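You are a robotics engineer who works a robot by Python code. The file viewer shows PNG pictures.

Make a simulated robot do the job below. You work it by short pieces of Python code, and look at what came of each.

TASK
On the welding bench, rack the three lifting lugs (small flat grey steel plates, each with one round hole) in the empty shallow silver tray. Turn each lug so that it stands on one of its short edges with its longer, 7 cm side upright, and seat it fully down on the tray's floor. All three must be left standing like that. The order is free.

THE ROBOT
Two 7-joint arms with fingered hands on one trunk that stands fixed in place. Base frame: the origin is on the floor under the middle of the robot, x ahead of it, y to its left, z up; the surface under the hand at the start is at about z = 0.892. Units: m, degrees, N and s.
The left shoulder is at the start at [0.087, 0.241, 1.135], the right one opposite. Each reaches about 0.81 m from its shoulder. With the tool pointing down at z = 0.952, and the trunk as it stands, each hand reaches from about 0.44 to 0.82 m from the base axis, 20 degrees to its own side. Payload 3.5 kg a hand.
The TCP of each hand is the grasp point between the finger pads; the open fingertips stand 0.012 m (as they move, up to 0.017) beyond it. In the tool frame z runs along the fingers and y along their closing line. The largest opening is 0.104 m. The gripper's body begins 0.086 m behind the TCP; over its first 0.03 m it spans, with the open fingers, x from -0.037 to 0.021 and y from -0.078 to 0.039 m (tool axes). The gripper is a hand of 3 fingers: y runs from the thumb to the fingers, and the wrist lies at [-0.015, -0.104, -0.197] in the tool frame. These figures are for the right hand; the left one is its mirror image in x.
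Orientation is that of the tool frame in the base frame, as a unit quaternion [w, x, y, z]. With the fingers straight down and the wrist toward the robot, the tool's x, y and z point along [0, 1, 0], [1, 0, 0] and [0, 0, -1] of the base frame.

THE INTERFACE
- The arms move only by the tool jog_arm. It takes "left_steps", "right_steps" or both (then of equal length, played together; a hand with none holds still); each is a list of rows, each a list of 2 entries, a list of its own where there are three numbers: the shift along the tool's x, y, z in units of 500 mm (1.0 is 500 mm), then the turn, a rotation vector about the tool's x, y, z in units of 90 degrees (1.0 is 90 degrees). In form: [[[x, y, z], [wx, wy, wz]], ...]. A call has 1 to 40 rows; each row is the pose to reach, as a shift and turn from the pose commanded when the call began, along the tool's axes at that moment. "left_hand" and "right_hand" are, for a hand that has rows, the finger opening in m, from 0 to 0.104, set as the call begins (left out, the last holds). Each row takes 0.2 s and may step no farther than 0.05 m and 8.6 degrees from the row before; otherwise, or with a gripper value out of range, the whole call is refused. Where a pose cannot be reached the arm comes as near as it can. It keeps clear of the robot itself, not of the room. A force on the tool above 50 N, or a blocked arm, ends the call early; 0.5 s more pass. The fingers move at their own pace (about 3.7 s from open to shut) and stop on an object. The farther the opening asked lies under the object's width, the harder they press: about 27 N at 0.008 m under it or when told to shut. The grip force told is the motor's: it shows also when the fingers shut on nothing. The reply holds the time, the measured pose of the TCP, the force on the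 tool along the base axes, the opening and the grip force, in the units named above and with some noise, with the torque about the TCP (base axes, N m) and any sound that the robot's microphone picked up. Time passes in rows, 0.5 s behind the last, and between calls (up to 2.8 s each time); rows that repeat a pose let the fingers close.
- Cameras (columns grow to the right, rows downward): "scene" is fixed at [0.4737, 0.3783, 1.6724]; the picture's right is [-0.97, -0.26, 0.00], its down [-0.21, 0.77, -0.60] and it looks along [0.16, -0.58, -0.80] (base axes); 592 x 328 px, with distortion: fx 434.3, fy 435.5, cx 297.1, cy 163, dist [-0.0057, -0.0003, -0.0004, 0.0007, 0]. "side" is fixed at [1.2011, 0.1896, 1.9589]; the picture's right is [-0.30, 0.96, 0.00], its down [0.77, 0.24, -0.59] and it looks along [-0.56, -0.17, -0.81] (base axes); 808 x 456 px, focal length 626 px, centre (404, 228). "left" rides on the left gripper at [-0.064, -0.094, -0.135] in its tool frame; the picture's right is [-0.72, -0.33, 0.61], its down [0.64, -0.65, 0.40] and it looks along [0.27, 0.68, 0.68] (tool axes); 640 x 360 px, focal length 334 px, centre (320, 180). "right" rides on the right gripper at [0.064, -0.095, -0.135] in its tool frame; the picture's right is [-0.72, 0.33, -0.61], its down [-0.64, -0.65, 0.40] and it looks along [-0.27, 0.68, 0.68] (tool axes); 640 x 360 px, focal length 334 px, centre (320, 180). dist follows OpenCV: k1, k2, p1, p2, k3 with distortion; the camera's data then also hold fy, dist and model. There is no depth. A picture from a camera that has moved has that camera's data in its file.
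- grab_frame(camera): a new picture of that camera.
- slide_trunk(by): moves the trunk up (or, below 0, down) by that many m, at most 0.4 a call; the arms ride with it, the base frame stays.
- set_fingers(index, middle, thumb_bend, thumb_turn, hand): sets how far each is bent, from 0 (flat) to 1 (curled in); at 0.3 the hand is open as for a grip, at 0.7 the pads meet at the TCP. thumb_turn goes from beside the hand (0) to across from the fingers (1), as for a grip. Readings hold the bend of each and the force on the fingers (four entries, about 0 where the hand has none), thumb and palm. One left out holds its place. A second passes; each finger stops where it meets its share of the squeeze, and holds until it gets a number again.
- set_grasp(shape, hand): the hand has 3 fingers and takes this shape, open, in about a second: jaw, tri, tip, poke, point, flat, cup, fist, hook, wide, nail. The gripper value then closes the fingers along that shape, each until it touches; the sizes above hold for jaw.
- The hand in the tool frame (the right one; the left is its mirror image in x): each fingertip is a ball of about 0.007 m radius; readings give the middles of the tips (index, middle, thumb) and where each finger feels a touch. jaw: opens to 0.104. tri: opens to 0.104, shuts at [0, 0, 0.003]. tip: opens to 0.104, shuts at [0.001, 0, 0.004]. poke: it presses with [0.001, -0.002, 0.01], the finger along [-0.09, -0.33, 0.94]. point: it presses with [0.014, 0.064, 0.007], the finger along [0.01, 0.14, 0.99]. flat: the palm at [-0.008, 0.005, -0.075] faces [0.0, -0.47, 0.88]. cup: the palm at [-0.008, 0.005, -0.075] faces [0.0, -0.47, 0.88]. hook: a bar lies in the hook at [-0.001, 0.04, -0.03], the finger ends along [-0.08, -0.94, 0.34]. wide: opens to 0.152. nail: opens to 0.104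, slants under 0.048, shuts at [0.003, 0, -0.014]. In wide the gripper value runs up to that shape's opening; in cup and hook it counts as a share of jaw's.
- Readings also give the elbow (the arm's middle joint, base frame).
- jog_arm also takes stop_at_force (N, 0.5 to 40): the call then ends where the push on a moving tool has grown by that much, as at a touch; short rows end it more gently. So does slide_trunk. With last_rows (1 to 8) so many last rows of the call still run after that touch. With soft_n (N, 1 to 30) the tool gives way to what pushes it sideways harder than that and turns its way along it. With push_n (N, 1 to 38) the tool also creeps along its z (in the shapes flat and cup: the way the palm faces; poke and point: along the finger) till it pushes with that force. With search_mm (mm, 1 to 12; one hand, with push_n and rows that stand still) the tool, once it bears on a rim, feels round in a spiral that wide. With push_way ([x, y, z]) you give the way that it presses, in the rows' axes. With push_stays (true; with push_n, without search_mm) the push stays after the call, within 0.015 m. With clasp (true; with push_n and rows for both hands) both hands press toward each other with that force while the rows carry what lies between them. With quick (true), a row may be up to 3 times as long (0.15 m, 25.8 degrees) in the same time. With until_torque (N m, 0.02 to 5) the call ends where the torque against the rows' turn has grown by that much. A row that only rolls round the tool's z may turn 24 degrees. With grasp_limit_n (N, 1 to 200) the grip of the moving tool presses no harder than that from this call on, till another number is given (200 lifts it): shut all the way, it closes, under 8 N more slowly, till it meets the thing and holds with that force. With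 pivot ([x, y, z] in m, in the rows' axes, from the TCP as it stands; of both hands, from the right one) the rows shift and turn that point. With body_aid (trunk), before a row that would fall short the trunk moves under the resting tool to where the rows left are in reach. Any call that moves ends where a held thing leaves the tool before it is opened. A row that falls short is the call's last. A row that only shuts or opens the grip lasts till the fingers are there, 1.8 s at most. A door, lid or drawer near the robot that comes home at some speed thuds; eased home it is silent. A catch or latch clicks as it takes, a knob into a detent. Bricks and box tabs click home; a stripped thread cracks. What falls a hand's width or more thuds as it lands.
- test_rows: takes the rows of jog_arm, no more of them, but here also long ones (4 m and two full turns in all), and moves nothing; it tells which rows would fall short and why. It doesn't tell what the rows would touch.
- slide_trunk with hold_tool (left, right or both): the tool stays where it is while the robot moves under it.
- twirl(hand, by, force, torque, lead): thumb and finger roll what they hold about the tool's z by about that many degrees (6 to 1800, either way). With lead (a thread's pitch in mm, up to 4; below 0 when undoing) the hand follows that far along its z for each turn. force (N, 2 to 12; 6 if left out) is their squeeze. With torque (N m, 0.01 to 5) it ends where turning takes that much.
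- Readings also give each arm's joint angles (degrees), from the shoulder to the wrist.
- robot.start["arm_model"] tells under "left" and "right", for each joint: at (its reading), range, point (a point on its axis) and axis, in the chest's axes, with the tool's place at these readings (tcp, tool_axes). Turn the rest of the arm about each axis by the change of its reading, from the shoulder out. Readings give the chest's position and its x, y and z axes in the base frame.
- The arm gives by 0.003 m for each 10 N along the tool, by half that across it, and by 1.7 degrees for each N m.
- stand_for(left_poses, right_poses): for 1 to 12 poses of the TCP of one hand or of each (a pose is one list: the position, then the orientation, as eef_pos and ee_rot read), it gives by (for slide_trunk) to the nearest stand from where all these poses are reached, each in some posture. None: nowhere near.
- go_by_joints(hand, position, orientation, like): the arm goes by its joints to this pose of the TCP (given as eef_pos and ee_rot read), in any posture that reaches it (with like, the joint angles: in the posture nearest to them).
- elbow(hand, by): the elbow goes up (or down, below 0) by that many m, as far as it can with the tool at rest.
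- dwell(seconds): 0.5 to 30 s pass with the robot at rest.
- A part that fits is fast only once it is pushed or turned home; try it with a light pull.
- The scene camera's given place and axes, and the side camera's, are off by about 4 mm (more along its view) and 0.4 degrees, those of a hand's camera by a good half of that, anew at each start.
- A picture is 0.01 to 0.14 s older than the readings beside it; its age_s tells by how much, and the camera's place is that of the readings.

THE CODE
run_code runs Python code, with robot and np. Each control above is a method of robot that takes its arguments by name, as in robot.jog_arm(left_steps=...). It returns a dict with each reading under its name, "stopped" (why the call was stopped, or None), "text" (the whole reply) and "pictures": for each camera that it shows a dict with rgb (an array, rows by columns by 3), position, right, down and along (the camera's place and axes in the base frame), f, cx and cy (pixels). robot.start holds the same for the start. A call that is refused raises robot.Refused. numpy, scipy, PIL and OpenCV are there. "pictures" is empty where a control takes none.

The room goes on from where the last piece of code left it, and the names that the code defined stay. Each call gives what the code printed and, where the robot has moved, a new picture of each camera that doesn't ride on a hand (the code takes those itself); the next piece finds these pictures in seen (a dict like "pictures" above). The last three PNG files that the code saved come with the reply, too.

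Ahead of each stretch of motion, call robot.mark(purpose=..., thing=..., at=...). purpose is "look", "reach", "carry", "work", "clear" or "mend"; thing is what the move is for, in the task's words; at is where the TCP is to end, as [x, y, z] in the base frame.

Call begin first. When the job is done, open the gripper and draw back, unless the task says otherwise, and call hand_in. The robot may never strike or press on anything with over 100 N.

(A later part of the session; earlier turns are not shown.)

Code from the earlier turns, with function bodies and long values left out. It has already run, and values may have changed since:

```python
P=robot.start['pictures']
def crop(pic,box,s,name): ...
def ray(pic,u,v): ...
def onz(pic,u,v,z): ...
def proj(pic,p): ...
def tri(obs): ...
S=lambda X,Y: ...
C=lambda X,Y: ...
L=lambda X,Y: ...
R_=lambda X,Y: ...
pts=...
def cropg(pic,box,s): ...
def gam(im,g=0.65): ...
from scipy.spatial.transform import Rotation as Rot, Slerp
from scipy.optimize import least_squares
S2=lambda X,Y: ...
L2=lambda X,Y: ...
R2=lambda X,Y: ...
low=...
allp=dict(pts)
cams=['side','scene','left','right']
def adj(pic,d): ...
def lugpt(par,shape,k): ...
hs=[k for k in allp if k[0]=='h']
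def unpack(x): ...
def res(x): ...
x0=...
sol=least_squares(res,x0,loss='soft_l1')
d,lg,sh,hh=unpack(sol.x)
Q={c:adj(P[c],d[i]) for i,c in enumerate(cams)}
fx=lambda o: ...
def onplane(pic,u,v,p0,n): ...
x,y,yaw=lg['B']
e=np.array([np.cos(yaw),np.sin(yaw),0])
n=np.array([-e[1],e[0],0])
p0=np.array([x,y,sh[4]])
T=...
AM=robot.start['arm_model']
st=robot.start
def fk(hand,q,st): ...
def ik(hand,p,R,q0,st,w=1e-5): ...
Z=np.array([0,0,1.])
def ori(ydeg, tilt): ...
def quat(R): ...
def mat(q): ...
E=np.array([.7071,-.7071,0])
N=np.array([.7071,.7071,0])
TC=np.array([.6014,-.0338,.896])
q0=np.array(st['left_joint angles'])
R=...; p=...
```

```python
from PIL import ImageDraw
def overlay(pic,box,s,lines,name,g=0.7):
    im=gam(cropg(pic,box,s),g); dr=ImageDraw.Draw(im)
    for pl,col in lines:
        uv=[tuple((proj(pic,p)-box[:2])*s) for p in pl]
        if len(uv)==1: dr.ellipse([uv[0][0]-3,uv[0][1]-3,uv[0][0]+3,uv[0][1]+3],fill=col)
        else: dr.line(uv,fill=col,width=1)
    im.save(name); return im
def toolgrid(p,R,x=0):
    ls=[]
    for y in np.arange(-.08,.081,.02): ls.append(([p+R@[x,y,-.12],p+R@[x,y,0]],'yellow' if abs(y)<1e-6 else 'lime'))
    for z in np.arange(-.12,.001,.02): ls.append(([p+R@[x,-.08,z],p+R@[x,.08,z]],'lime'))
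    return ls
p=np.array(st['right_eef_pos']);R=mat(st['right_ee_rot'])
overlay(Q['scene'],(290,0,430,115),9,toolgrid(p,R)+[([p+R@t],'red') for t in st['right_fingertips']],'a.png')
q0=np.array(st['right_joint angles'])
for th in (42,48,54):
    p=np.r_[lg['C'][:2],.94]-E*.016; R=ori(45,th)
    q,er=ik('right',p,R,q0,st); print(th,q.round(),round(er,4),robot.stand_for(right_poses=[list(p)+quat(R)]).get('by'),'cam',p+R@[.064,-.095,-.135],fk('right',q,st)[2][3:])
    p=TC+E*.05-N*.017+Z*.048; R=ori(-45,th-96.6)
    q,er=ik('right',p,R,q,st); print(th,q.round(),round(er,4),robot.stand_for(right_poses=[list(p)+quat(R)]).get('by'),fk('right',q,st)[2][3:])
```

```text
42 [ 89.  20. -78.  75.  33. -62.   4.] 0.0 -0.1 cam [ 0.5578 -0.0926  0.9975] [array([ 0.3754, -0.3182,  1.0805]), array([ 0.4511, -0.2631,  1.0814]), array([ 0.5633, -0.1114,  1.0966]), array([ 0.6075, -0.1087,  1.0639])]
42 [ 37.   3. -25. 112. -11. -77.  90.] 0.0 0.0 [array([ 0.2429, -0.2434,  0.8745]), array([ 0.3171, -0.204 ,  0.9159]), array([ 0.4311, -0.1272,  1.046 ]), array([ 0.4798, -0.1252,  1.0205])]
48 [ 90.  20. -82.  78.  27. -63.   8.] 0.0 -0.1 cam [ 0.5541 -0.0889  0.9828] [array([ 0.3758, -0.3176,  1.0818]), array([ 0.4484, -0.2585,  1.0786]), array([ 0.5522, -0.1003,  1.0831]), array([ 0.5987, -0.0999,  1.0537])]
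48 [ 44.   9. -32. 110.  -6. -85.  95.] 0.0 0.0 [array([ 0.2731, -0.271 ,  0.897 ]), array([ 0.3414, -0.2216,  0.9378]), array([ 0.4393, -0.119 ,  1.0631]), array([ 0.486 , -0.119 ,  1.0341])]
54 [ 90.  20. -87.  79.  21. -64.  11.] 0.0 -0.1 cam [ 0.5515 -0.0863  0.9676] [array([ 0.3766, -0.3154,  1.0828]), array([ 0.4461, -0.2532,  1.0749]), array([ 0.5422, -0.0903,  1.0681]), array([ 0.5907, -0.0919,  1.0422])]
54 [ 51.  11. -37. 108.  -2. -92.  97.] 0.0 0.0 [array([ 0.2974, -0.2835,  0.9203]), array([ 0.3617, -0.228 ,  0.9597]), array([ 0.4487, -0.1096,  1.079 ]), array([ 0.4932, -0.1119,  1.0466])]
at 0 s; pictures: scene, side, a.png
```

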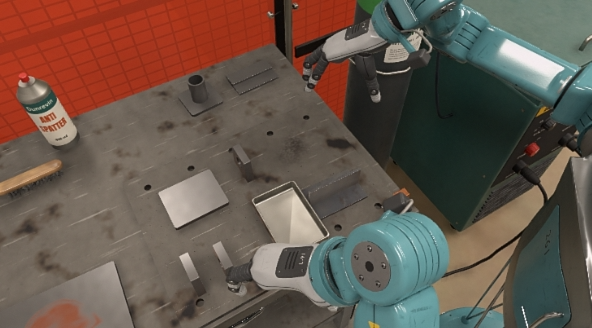

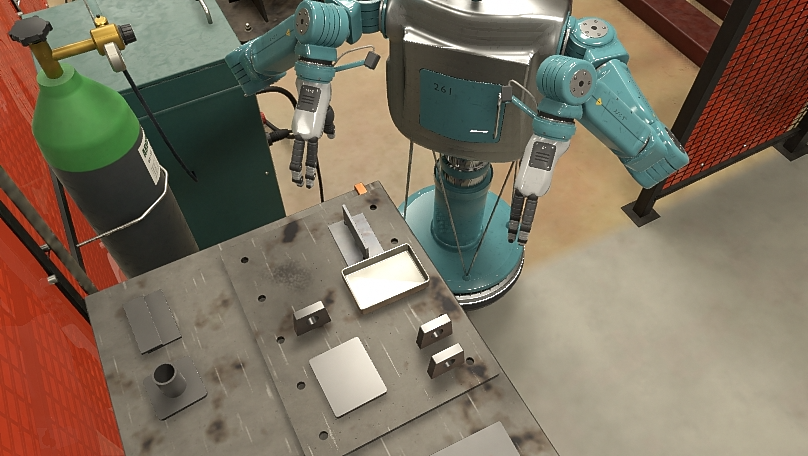

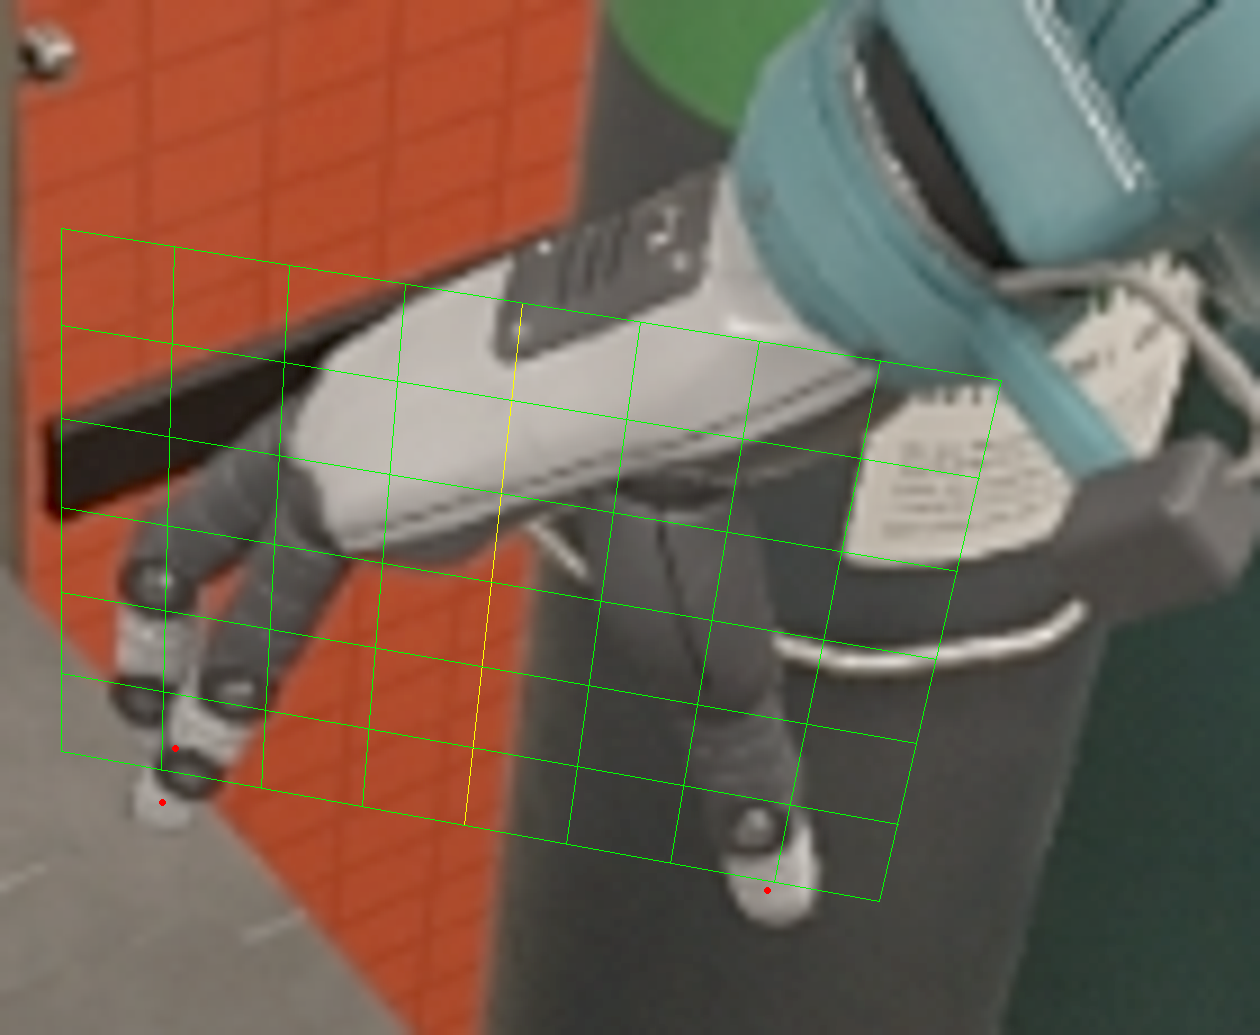

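```python
cmd={h:(np.array(st[h+'_eef_pos']),mat(st[h+'_ee_rot'])) for h in('left','right')}
def rows(h,poses):
    p0,R0=cmd[h]
    return [[list(R0.T@(p-p0)/.5),list(Rot.from_matrix(R0.T@R).as_rotvec()/(np.pi/2))] for p,R in poses]
TH=52
def pick(k): return np.r_[lg[k][:2],.94]-E*.016,ori(45,TH)
def place(s): return TC+E*s-N*.017+Z*.048,ori(-45,TH-96.6)
up=lambda pr,h:(pr[0]+Z*h,pr[1])
seq=[]
for k,s in zip('ABC',(-.05,0,.05)):
    seq+=[up(pick(k),.06),pick(k),up(pick(k),.08),up(place(s),.08),place(s),up(place(s),.08)]
rp=(np.array([.50,-.30,1.144]),cmd['right'][1])
print(robot.test_rows(left_steps=rows('left',seq))['text'])
print(robot.test_rows(left_steps=rows('left',seq),right_steps=rows('right',[rp]*len(seq)))['text'])
print(robot.stand_for(left_poses=[list(p)+quat(R) for p,R in seq[:5]+seq[11:]])['text'])
for z in (1.0,1.1,1.2,1.3): print(z,onz(Q['side'],85,125,z),onz(Q['side'],128,35,z),onz(Q['scene'],372,5,z))
```

```text
every row is in reach
left fingertips at the last pose, as now bent (base frame): [[0.663, -0.124, 1.018], [0.673, -0.116, 1.029], [0.583, -0.038, 1.023]]
every row is in reach
left fingertips at the last pose, as now bent (base frame): [[0.663, -0.124, 1.018], [0.673, -0.116, 1.029], [0.583, -0.038, 1.023]]
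right fingertips at the last pose, as now bent (base frame): [[0.558, -0.294, 1.141], [0.559, -0.311, 1.14], [0.441, -0.3, 1.142]]
by: None
1.0 [ 0.4845 -0.7461  1.    ] [ 0.1892 -0.8241  1.    ] [ 0.545  -0.6587  1.    ]
1.1 [ 0.5594 -0.6484  1.1   ] [ 0.2949 -0.7183  1.1   ] [ 0.5346 -0.5048  1.1   ]
1.2 [ 0.6343 -0.5507  1.2   ] [ 0.4007 -0.6124  1.2   ] [ 0.5242 -0.3509  1.2   ]
1.3 [ 0.7092 -0.4529  1.3   ] [ 0.5064 -0.5065  1.3   ] [ 0.5138 -0.1969  1.3   ]
at 0 s; pictures: scene, side
```

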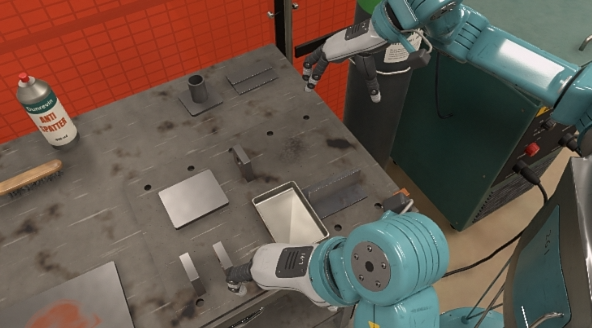

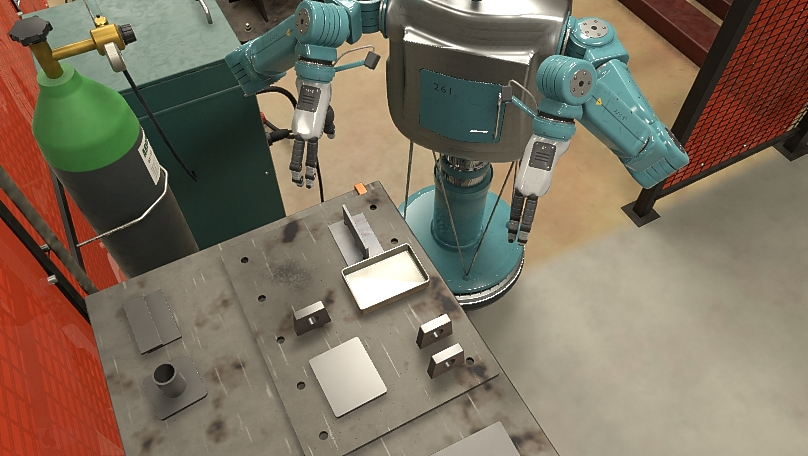

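```python
Z0=sh[4]
def lugframe(k):
    x,y,yaw=lg[k]; e=np.array([np.cos(yaw),np.sin(yaw),0]); return np.array([x,y,Z0]),e,np.array([-e[1],e[0],0])
def pick(k):
    c,e,n=lugframe(k); R=ori(np.degrees(lg[k][2])+90,TH)
    return c-e*.0157+Z*.046-R[:,2]*.005,R
def bez(cp,t):
    cp=[np.array(c,float) for c in cp]
    while len(cp)>1: cp=[a+(b-a)*t for a,b in zip(cp[:-1],cp[1:])]
    return cp[0]
ease=lambda t:(lambda s:.5*s+.5*s*s*(3-2*s))(np.clip(t,0,1))
def curve(h,cps,R1,n,t0=0,t1=1):
    p0,R0=cmd[h]; sl=Slerp([0,1],Rot.from_matrix([R0,R1]))
    return [(bez([p0]+list(cps),ease(t)),sl(ease((t-t0)/(t1-t0))).as_matrix()) for t in np.arange(1,n+1)/n]
def show(r,h='left'):
    print('t',r['clock'],'stopped',r['stopped'])
    for k in('eef_pos','ft_force','ft_torque','finger_gap','gripper_force','finger forces','fingertips','joint angles'): print(' ',k,r[h+'_'+k])
    print('  err',np.array(r[h+'_eef_pos'])-cmd[h][0],np.degrees(Rot.from_matrix(mat(r[h+'_ee_rot'])@cmd[h][1].T).as_rotvec()).round(2),'chest',r['chest position'])
def go(left=None,right=None,**kw):
    global last
    if left: kw['left_steps']=rows('left',left)
    if right: kw['right_steps']=rows('right',right)
    r=robot.jog_arm(**kw); last=r
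    for h,ps in(('left',left),('right',right)):
        if ps: cmd[h]=ps[-1] if not r['stopped'] else (np.array(r[h+'_eef_pos']),mat(r[h+'_ee_rot']))
    show(r); return r
def handcam():
    pic=robot.grab_frame(camera='left')['pictures']['left']
    M=lambda p:np.c_[p['right'],p['down'],p['along']]
    Tm=M(pic)@M(P['left']).T
    return adj(pic,np.r_[Tm@d[2,:3],Tm@d[2,3:]])
def luglines(c,Rl,col='lime'):
    Lb,Lt,H,T,_=sh; ls=[]
    o=[(-Lb/2,0),(Lb/2,0),(Lt/2,H),(-Lt/2,H),(-Lb/2,0)]
    for s in(-1,1):
        ls.append(([c+Rl@[a,s*T/2,h] for a,h in o],col))
        ls.append(([c+Rl@[.013*np.cos(t),s*T/2,.033+.013*np.sin(t)] for t in np.linspace(0,2*np.pi,25)],col))
    for a,h in o[:4]: ls.append(([c+Rl@[a,s*T/2,h] for s in(-1,1)],col))
    return ls
LP={k:(lugframe(k)[0],np.c_[lugframe(k)[1],lugframe(k)[2],Z]) for k in 'ABC'}
pA,RA=pick('A'); pre=pA+Z*.04-E*.02
robot.mark(purpose='reach',thing='first lifting lug',at=list(pA))
r=go(curve('left',[pre+Z*.06-E*.04,pre],RA,14),curve('right',[np.array([.52,-.28,1.144])],cmd['right'][1],14),left_hand=.036)
hc=handcam()
overlay(hc,(160,60,560,360),3,luglines(*LP['A'])+luglines(*LP['B']),'a.png')
```

```text
t 3.3 stopped None
  eef_pos [0.7125, 0.1539, 0.9833]
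  ft_force [-0.5, -0.5, -0.5]
  ft_torque [-0.02, -0.01, -0.05]
  finger_gap 0.0366
  gripper_force 0.1
  finger forces [0.1, 0.0, 0.0, 0.0, 0.1, 0.0]
  fingertips [[-0.0065, 0.0253, 0.0039], [0.0107, 0.0245, 0.0043], [0.0004, -0.0257, 0.0029]]
  joint angles [64.5, 27.6, -43.4, 93.6, 16.6, -68.7, 106.5]
  err [-0.0004 -0.0008  0.0008] [ 0.01 -0.19 -0.01] chest [0.0682, -0.0001, 1.1373]
at 3 s; pictures: scene, side, a.png
```

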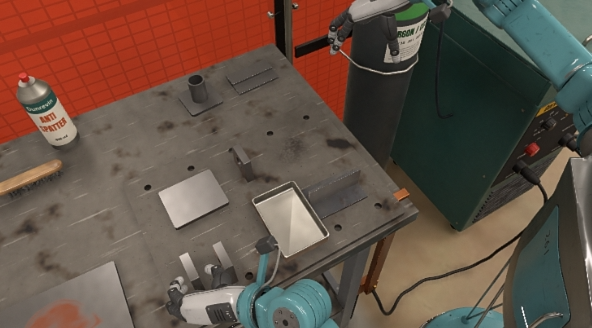

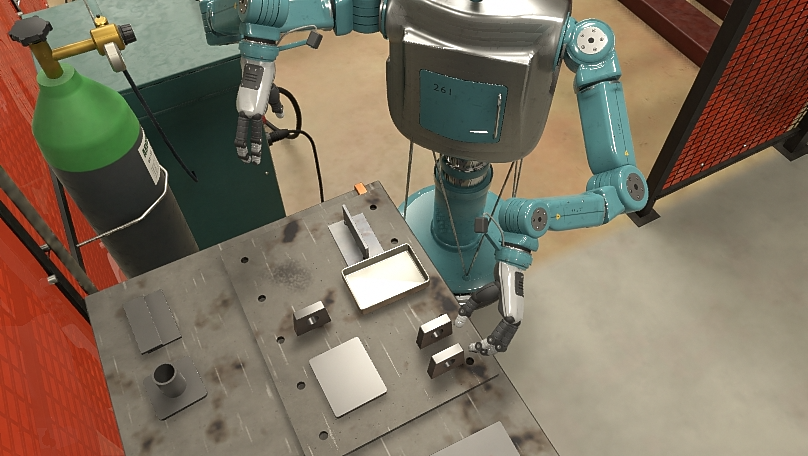

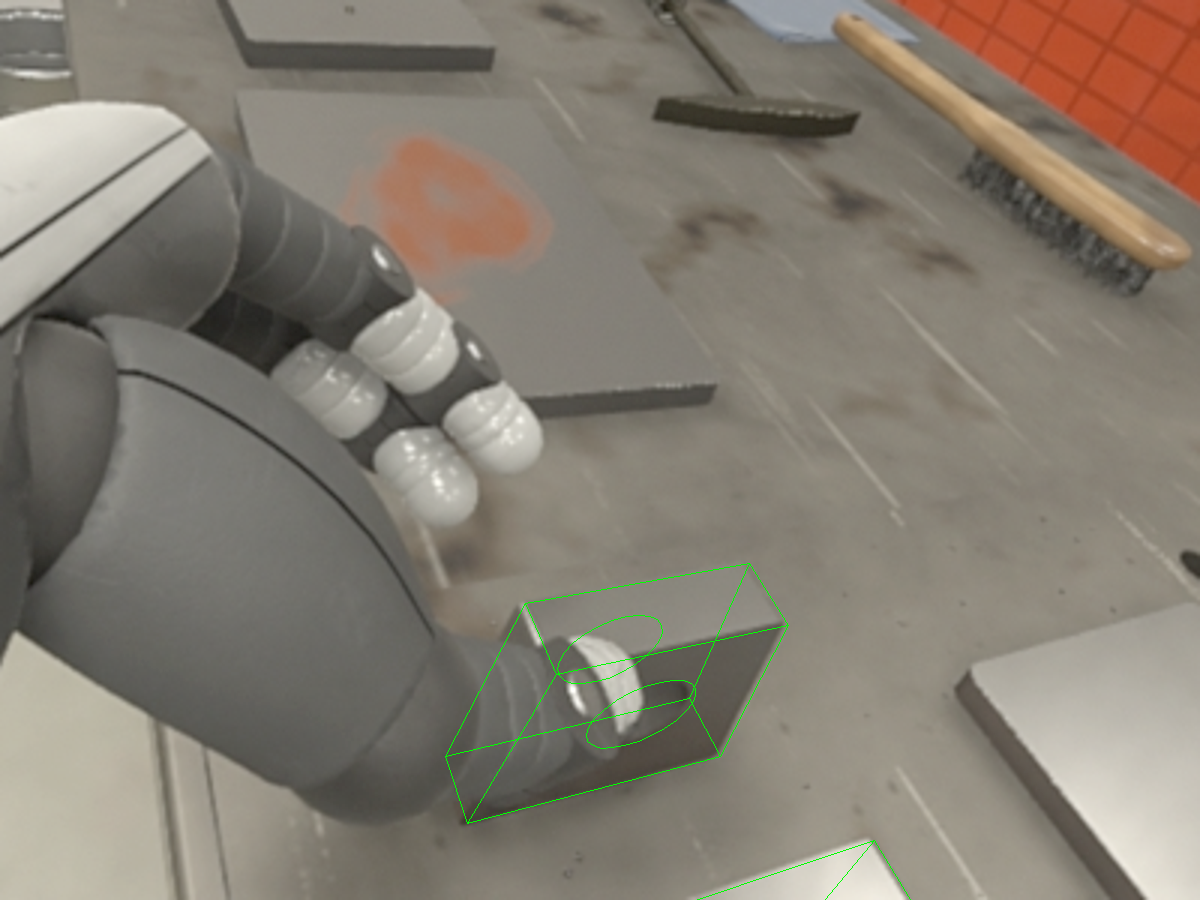

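```python
def fixed(c): 
    q=dict(Q[c]); q['rgb']=robot.grab_frame(camera=c)['pictures'][c]['rgb']; return q
def pose(r=None):
    r=r or last; return np.array(r['left_eef_pos']),mat(r['left_ee_rot'])
p,R=pose()
ls=toolgrid(p,R)+[([p+R@t],'red') for t in last['left_fingertips']]
overlay(fixed('side'),(410,250,550,390),8,ls,'a.png')
overlay(fixed('scene'),(150,228,290,328),8,ls,'b.png')
```

```text
at 3 s; pictures: a.png, b.png
```

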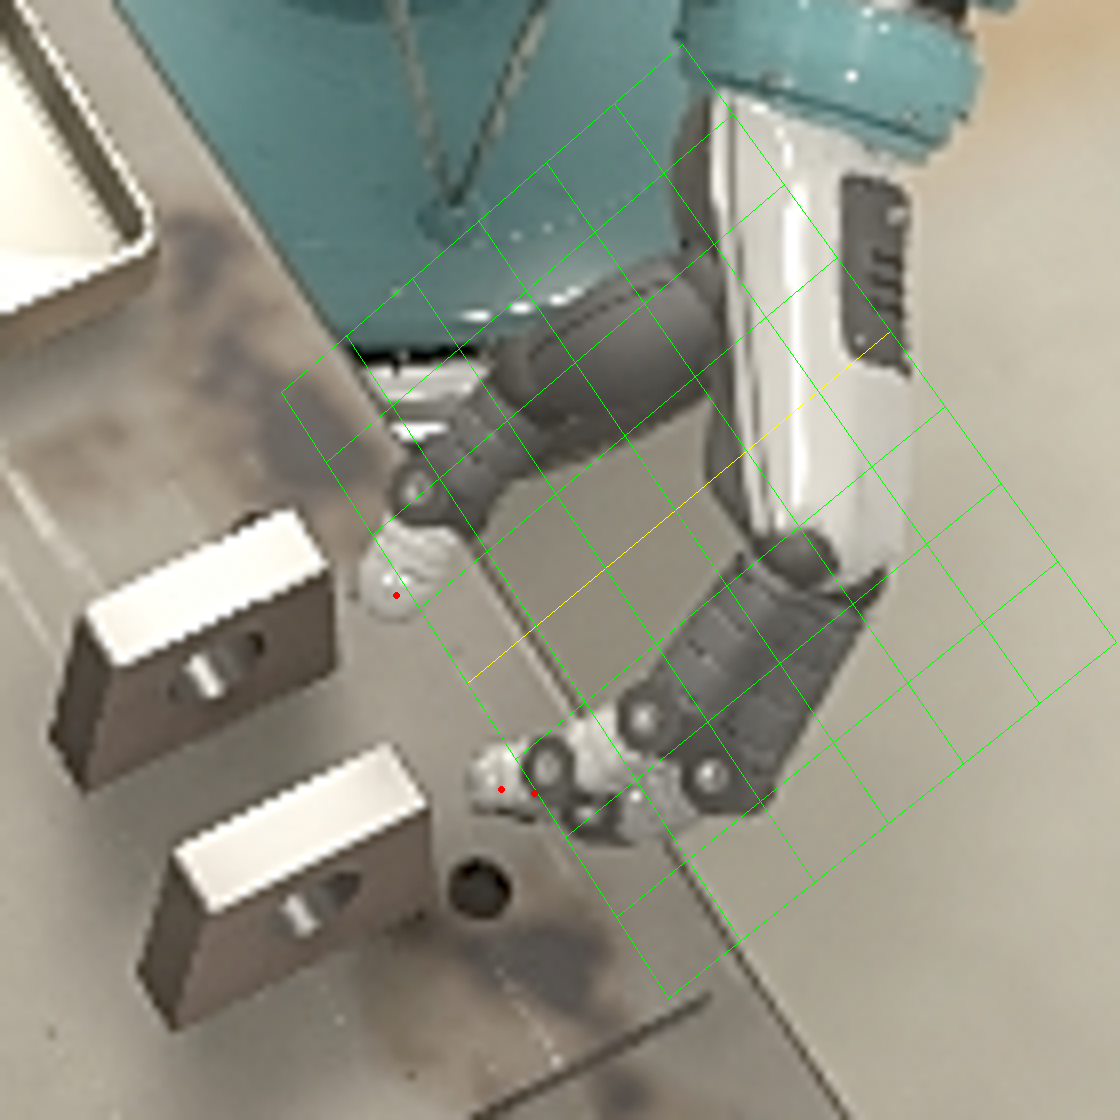

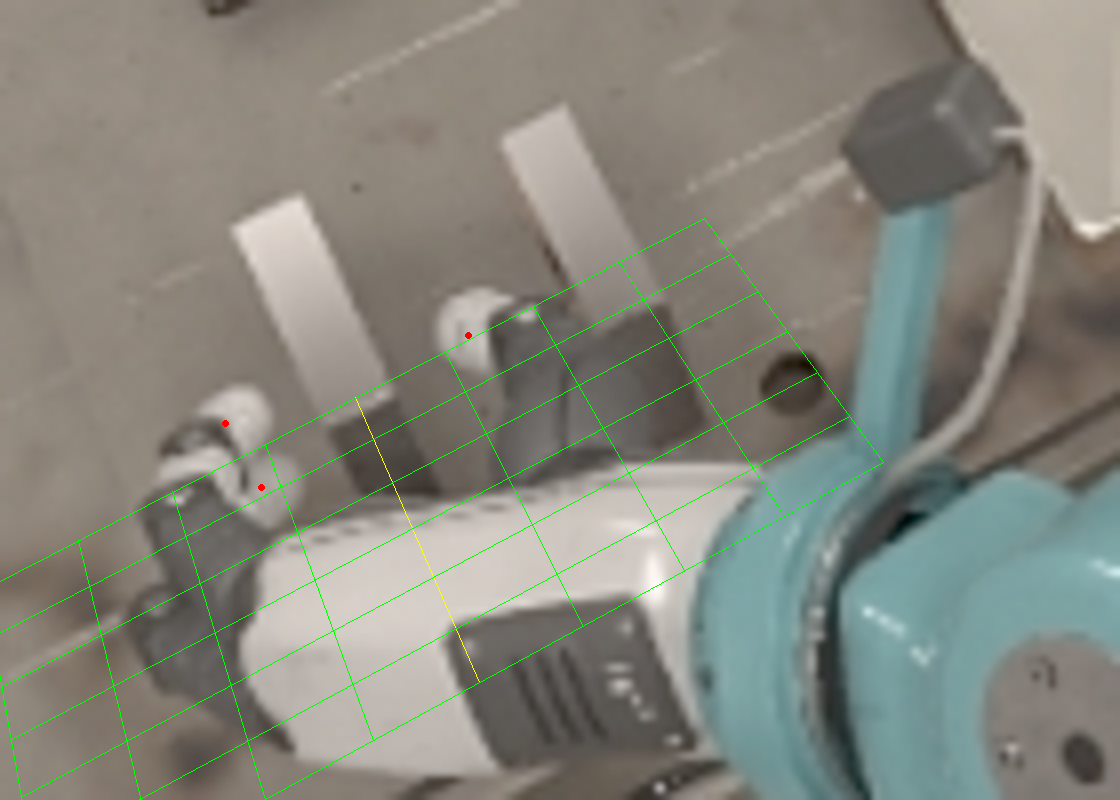

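```python
r=go(curve('left',[pA],RA,6),left_hand=.030)
if not r['stopped'] and max(r['left_finger forces'])<1:
    r=go([cmd['left']]*2,left_hand=0.0)
print(r['text'])
hc=handcam()
overlay(hc,(160,60,560,360),3,luglines(*LP['A'])+luglines(*LP['B']),'a.png')
overlay(fixed('side'),(390,270,530,410),7,[],'b.png')
```

```text
t 4.9 stopped None
  eef_pos [0.7253, 0.14, 0.9435]
  ft_force [0.1, 0.0, 0.8]
  ft_torque [0.0, 0.02, 0.0]
  finger_gap 0.0307
  gripper_force 0.0
  finger forces [0.0, 0.0, 0.0, 0.0, 0.1, 0.0]
  fingertips [[-0.0065, 0.0218, 0.0038], [0.0108, 0.023, 0.0044], [0.0002, -0.0235, 0.0031]]
  joint angles [62.2, 23.9, -44.8, 87.4, 12.1, -63.2, 107.6]
  err [-0.0018 -0.0006  0.001 ] [ 0.1   0.05 -0.01] chest [0.0682, -0.0002, 1.1373]
t 6.5 stopped None
  eef_pos [0.7257, 0.1397, 0.943]
  ft_force [0.2, 0.0, -0.3]
  ft_torque [0.02, 0.01, 0.0]
  finger_gap 0.0117
  gripper_force 27.0
  finger forces [16.5, 9.2, 0.0, 0.0, 25.6, 0.0]
  fingertips [[-0.0077, 0.0122, 0.0043], [0.0105, 0.0121, 0.0038], [-0.0001, -0.0127, 0.002]]
  joint angles [62.2, 23.8, -44.8, 87.2, 12.0, -63.1, 107.6]
  err [-0.0014 -0.0009  0.0005] [ 0.1   0.05 -0.01] chest [0.0683, -0.0002, 1.1372]
clock: 6.5
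left_eef_pos: [0.7257, 0.1397, 0.943]
left_ee_rot: [0.404, 0.346, 0.83, -0.168]
left_ft_force: [0.2, 0.0, -0.3]
left_mean force: [0.17, -0.03, -0.02]
left_ft_torque: [0.02, 0.01, 0.0]
left_finger_gap: 0.0117
left_gripper_force: 27.0
left_shape: jaw
left_bend: [0.67, 0.66, 0.64, 1.0]
left_finger forces: [16.5, 9.2, 0.0, 0.0, 25.6, 0.0]
left_fingertips: [[-0.0077, 0.0122, 0.0043], [0.0105, 0.0121, 0.0038], [-0.0001, -0.0127, 0.002]]
left_touch: [[-0.0079, 0.0074, 0.0036], [0.0109, 0.0078, 0.0045], [-0.0001, -0.0083, 0.0021]]
left_joint angles: [62.2, 23.8, -44.8, 87.2, 12.0, -63.1, 107.6]
left_elbow: [0.3229, 0.3448, 0.9725]
right_eef_pos: [0.5202, -0.2797, 1.1445]
right_ee_rot: [0.001, 0.708, 0.707, 0.001]
right_ft_force: [-0.1, 0.2, -1.2]
right_mean force: [-0.08, 0.25, 0.25]
right_ft_torque: [-0.01, 0.0, 0.01]
right_finger_gap: 0.1038
right_gripper_force: 0.0
right_shape: jaw
right_bend: [0.3, 0.3, 0.3, 0.97]
right_finger forces: [0.0, 0.0, 0.0, 0.0, 0.0, 0.0]
right_fingertips: [[0.0057, 0.0582, 0.0029], [-0.0109, 0.0596, 0.0042], [0.0006, -0.059, 0.0018]]
right_joint angles: [108.9, 54.9, -58.3, 106.9, 76.4, -101.5, 46.0]
right_elbow: [0.2774, -0.4748, 1.1749]
left joints allow a turn about the tool's z of: [130.0, -100.0]
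trunk travel left (down, up): [-0.233, 0.521]
chest position: [0.0683, -0.0002, 1.1372]
chest axes: [[0.9821, 0.0, -0.1885], [0.0, 1.0, 0.0], [0.1885, 0.0, 0.9821]]
at 6 s; pictures: scene, side, a.png, b.png
```

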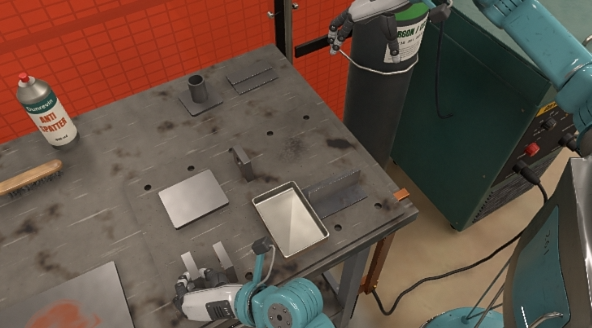

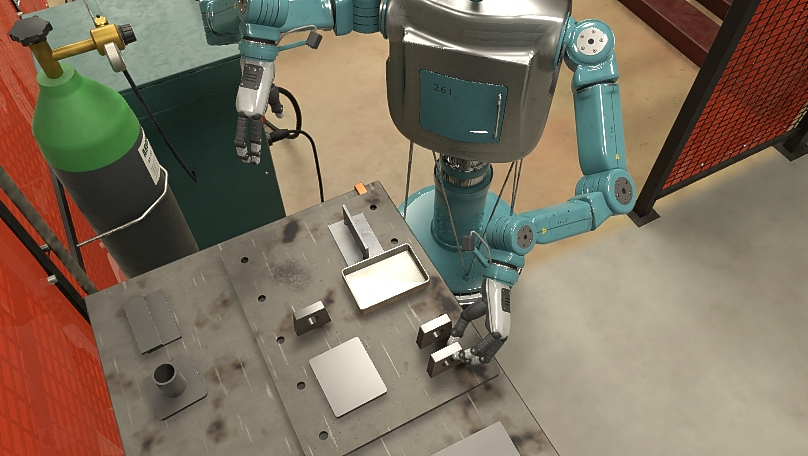

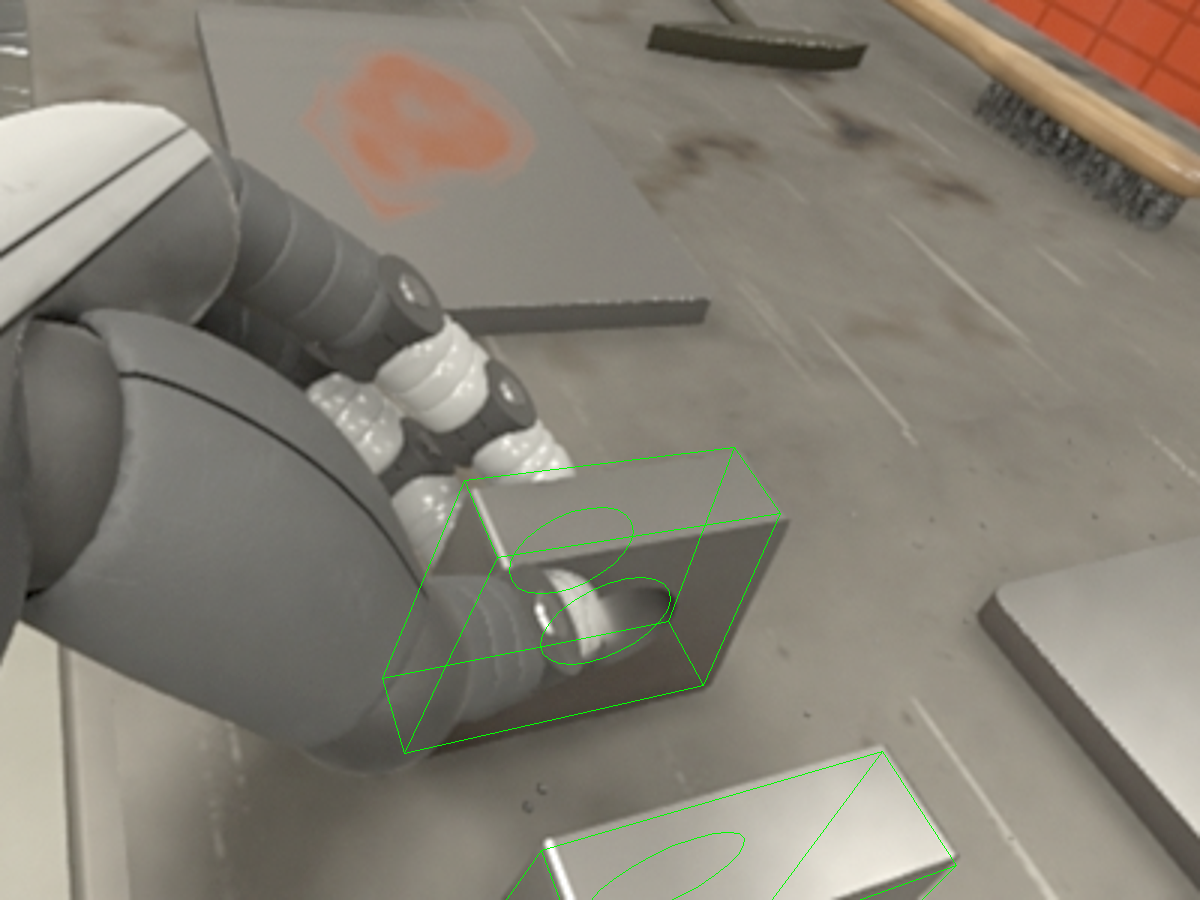

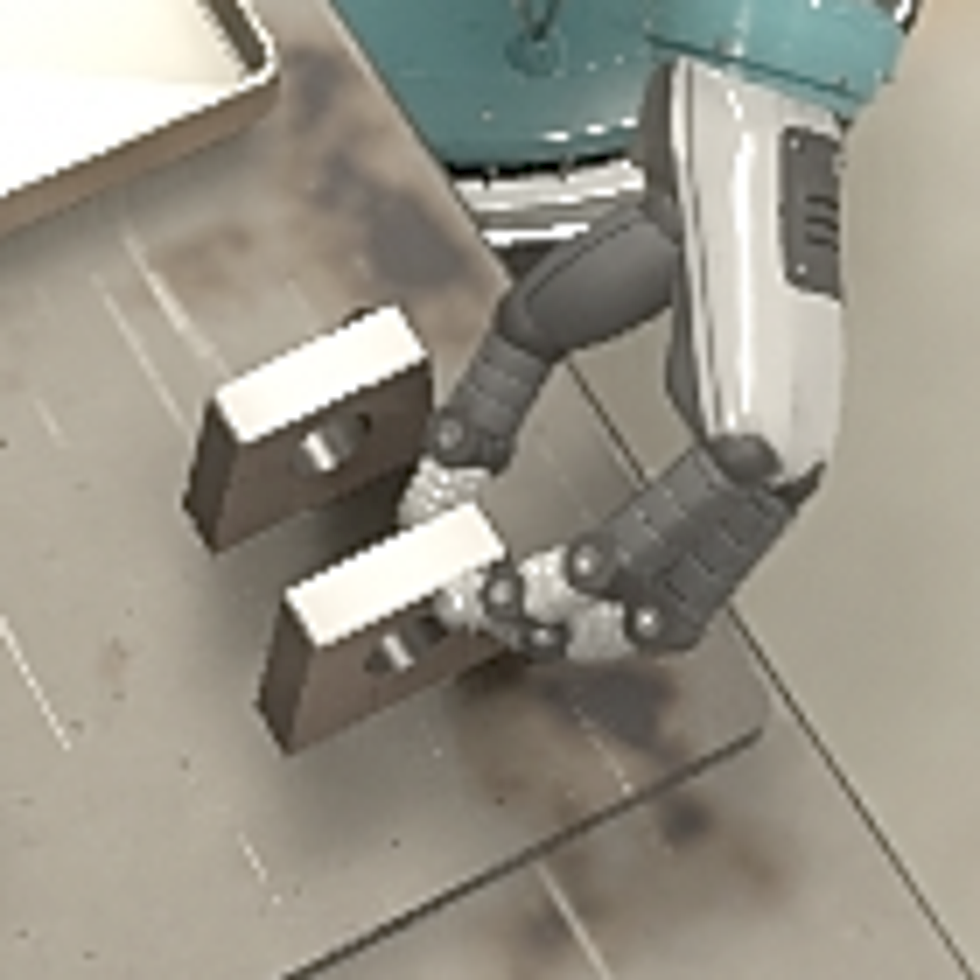

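```python
hc0=hc; p,R=pose()
G=(R.T@(LP['A'][0]-p),R.T@LP['A'][1])   # lug in tool frame
def held(G,r=None):
    p,R=pose(r); return p+R@G[0],R@G[1]
robot.mark(purpose='carry',thing='first lifting lug',at=list(place(-.053)[0]))
r=go(curve('left',[cmd['left'][0]+Z*.07],RA,7))
print(r['left_touch'])
hc=handcam()
a=overlay(hc0,(270,180,450,330),6,luglines(*LP['A']),'a.png')
b=overlay(hc,(270,180,450,330),6,luglines(*held(G)),'b.png')
def traylines(c=TC,l=.150,w=.101,lf=.140,wf=.091):
    return [([c+E*a*l_/2+N*b*w_/2+Z*z for a,b in((1,1),(1,-1),(-1,-1),(-1,1),(1,1))],col) for l_,w_,z,col in((l,w,.019,'red'),(lf,wf,0,'blue'))]
overlay(fixed('scene'),(240,170,340,265),11,traylines(),'c.png')
```

```text
t 8.2 stopped None
  eef_pos [0.7273, 0.1407, 1.0133]
  ft_force [-0.3, -0.6, -4.6]
  ft_torque [0.03, 0.05, 0.01]
  finger_gap 0.0109
  gripper_force 26.9
  finger forces [15.6, 10.6, 0.0, 0.0, 26.4, 0.1]
  fingertips [[-0.0109, 0.0107, 0.0039], [0.0105, 0.0121, 0.0038], [-0.0001, -0.0127, 0.002]]
  joint angles [69.3, 23.7, -43.0, 89.2, 17.6, -71.0, 104.3]
  err [0.0002 0.0001 0.0008] [0.06 0.07 0.09] chest [0.0682, -0.0002, 1.1387]
[[-0.0104, 0.0069, 0.0031], [0.0109, 0.01, 0.0042], [0.0003, -0.0077, 0.0021]]
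at 8 s; pictures: scene, side, a.png, b.png, c.png
```

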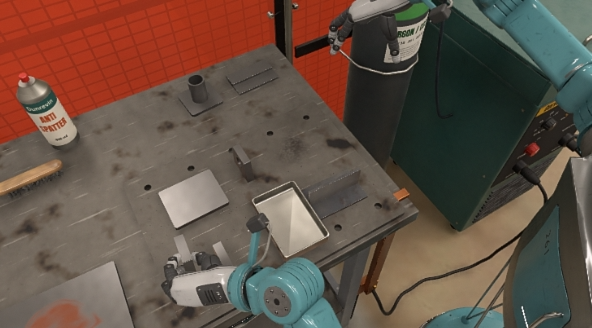

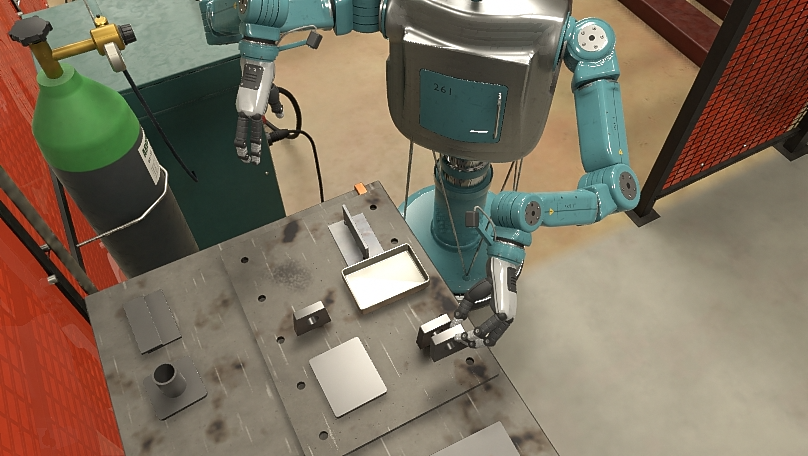

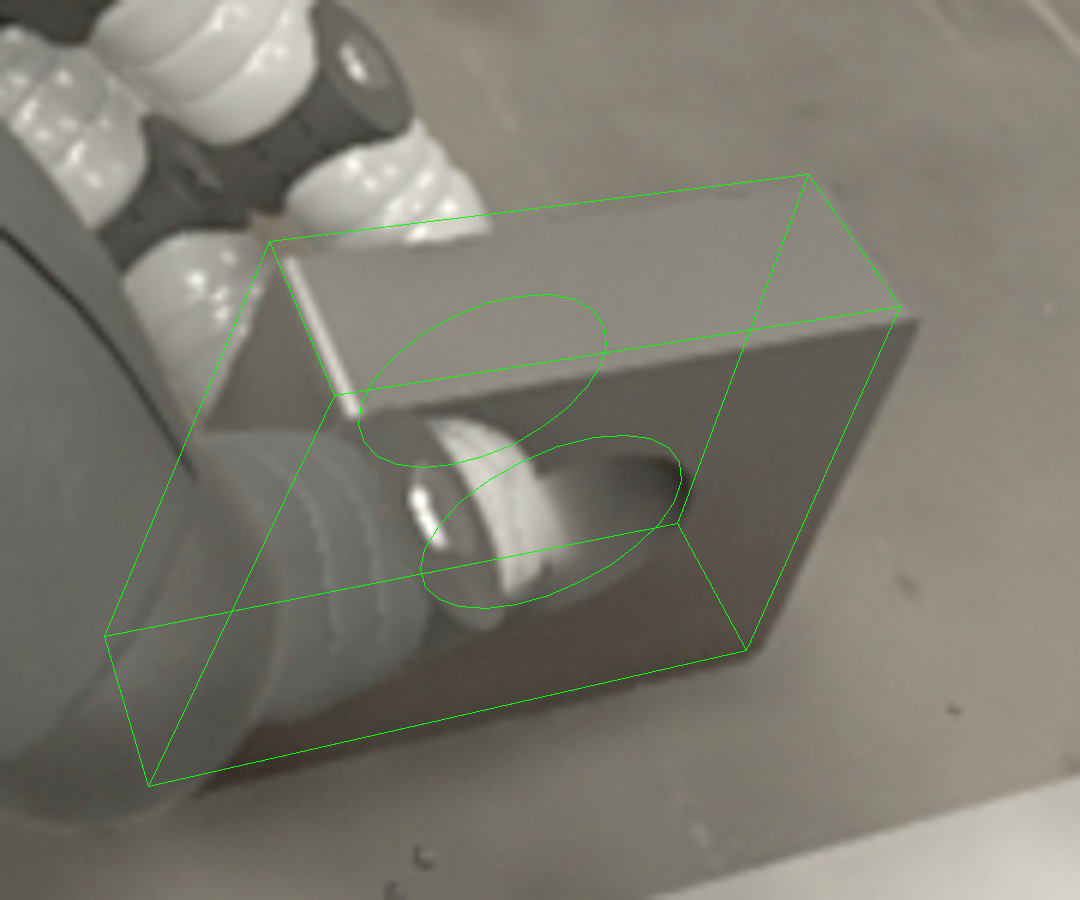

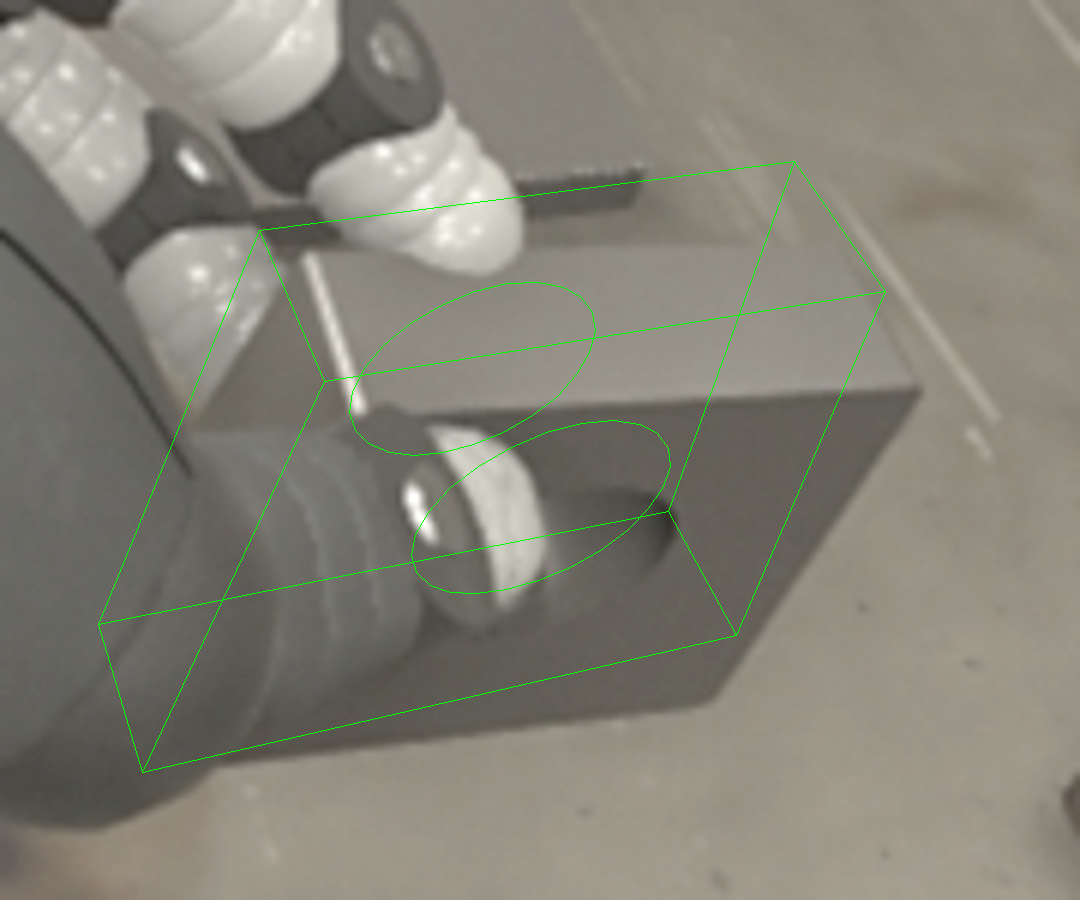

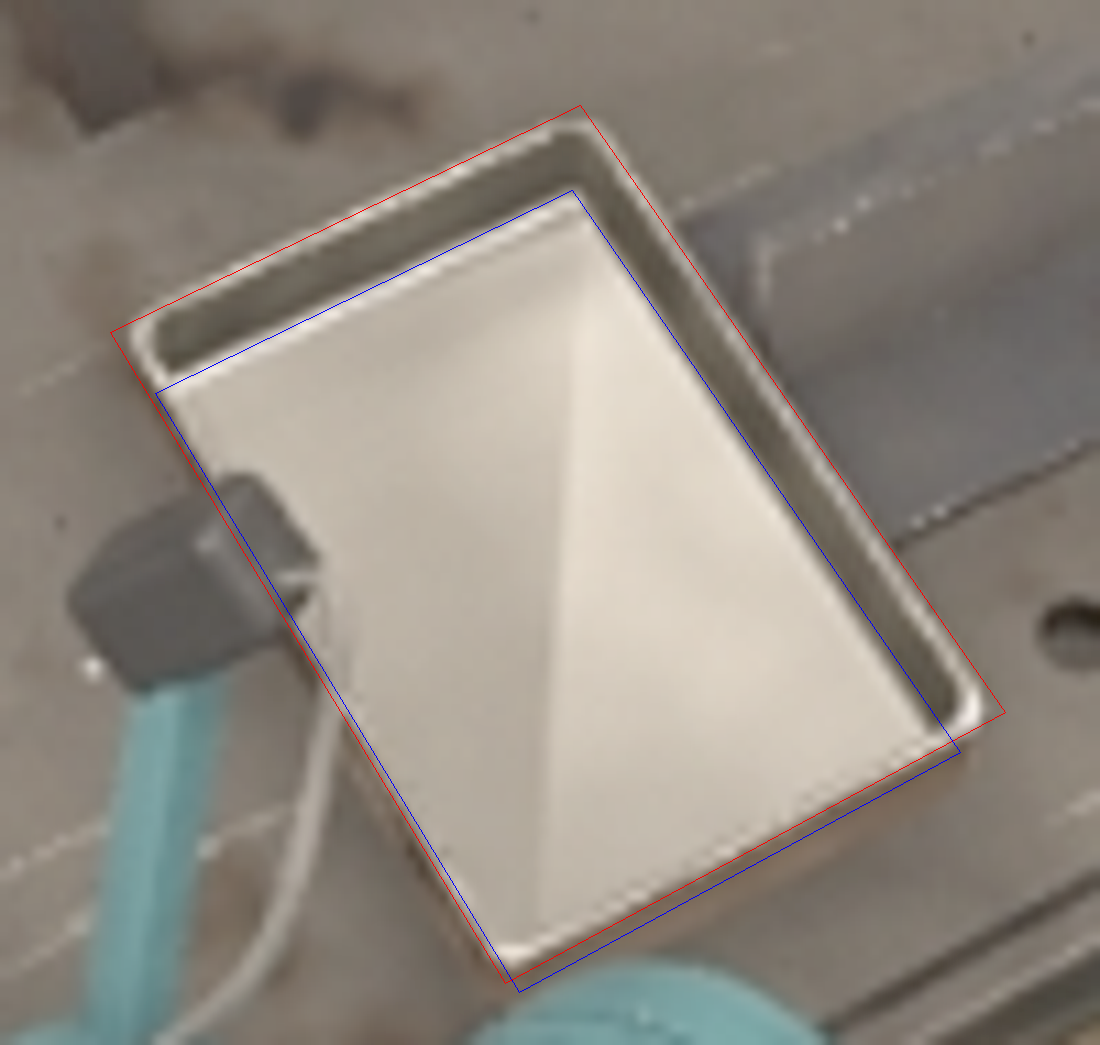

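```python
def corner(k):
    Lb,Lt,H,T,_=sh; sa,sn={'1':(1,-1),'2':(1,1),'3':(-1,1),'4':(-1,-1)}[k[0]]; b=k.endswith('b')
    return np.array([sa*(Lb if b else Lt)/2,sn*T/2,0 if b else H])
def fitlug(obs,c0,R0,mid=None):
    def f(x):
        Rl=R0@Rot.from_rotvec(x[3:]).as_matrix(); c=c0+x[:3]; r=[]
        for k,pic,u,v in obs: r+=list(proj(pic,c+Rl@corner(k))-[u,v])
        if mid is not None: r.append((mid-c)@Rl[:,1]/.0005)
        return np.array(r)
    s=least_squares(f,np.zeros(6)); print('res',s.fun.round(1),'d',s.x[:3],np.degrees(s.x[3:]))
    return c0+s.x[:3],R0@Rot.from_rotvec(s.x[3:]).as_matrix()
H6=lambda k,pic,X,Y:(k,pic,270+X/6,180+Y/6)
p,R=pose()
c,Rl=fitlug([H6('3',hc,308,252),H6('4',hc,361,417),H6('1',hc,925,386),H6('1b',hc,712,704)],*held(G),mid=p)
for t in last['left_touch']+last['left_fingertips']: print(Rl.T@(p+R@t-c))
p_=np.array([0.7257, 0.1397, 0.943]);R_0=mat([0.404, 0.346, 0.83, -0.168])
c0,Rl0=fitlug([H6('3',hc0,288,258),H6('4',hc0,355,415),H6('1',hc0,920,319),H6('1b',hc0,760,655),H6('2',hc0,822,182)],*LP['A'],mid=p_)
for t in [[-0.0079, 0.0074, 0.0036], [0.0109, 0.0078, 0.0045], [-0.0001, -0.0083, 0.0021]]: print(Rl0.T@(p_+R_0@t-c0))
g=robot.grab_frame(camera='left'); print(g['text'])
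hc=handcam()
overlay(hc,(270,180,450,330),6,luglines(c,Rl),'a.png')
overlay(fixed('side'),(400,280,510,390),9,luglines(c,Rl),'b.png')
```

```text
res [ 0.5  0.1  0.  -0.7 -1.3  0.5  0.6 -0.3  0.6] d [-0.0013  0.0001 -0.0039] [ 3.0045  4.5704 -4.5997]
[-0.0154  0.0082  0.0584]
[-0.0264  0.0094  0.0399]
[-0.021  -0.0073  0.0509]
[-0.0148  0.012   0.0582]
[-0.0267  0.0115  0.0404]
[-0.0205 -0.0123  0.0515]
res [-0.1  0.1  0.1 -0.1 -0.4 -0.3 -0.  -0.   0.4  0.3  0.1] d [ 0.0002 -0.0017 -0.0003] [ 0.4868 -0.2194  0.4903]
[-0.0134  0.0074  0.0539]
[-0.0243  0.0078  0.0386]
[-0.0195 -0.0083  0.0488]
taken
at 8 s; pictures: a.png, b.png
```

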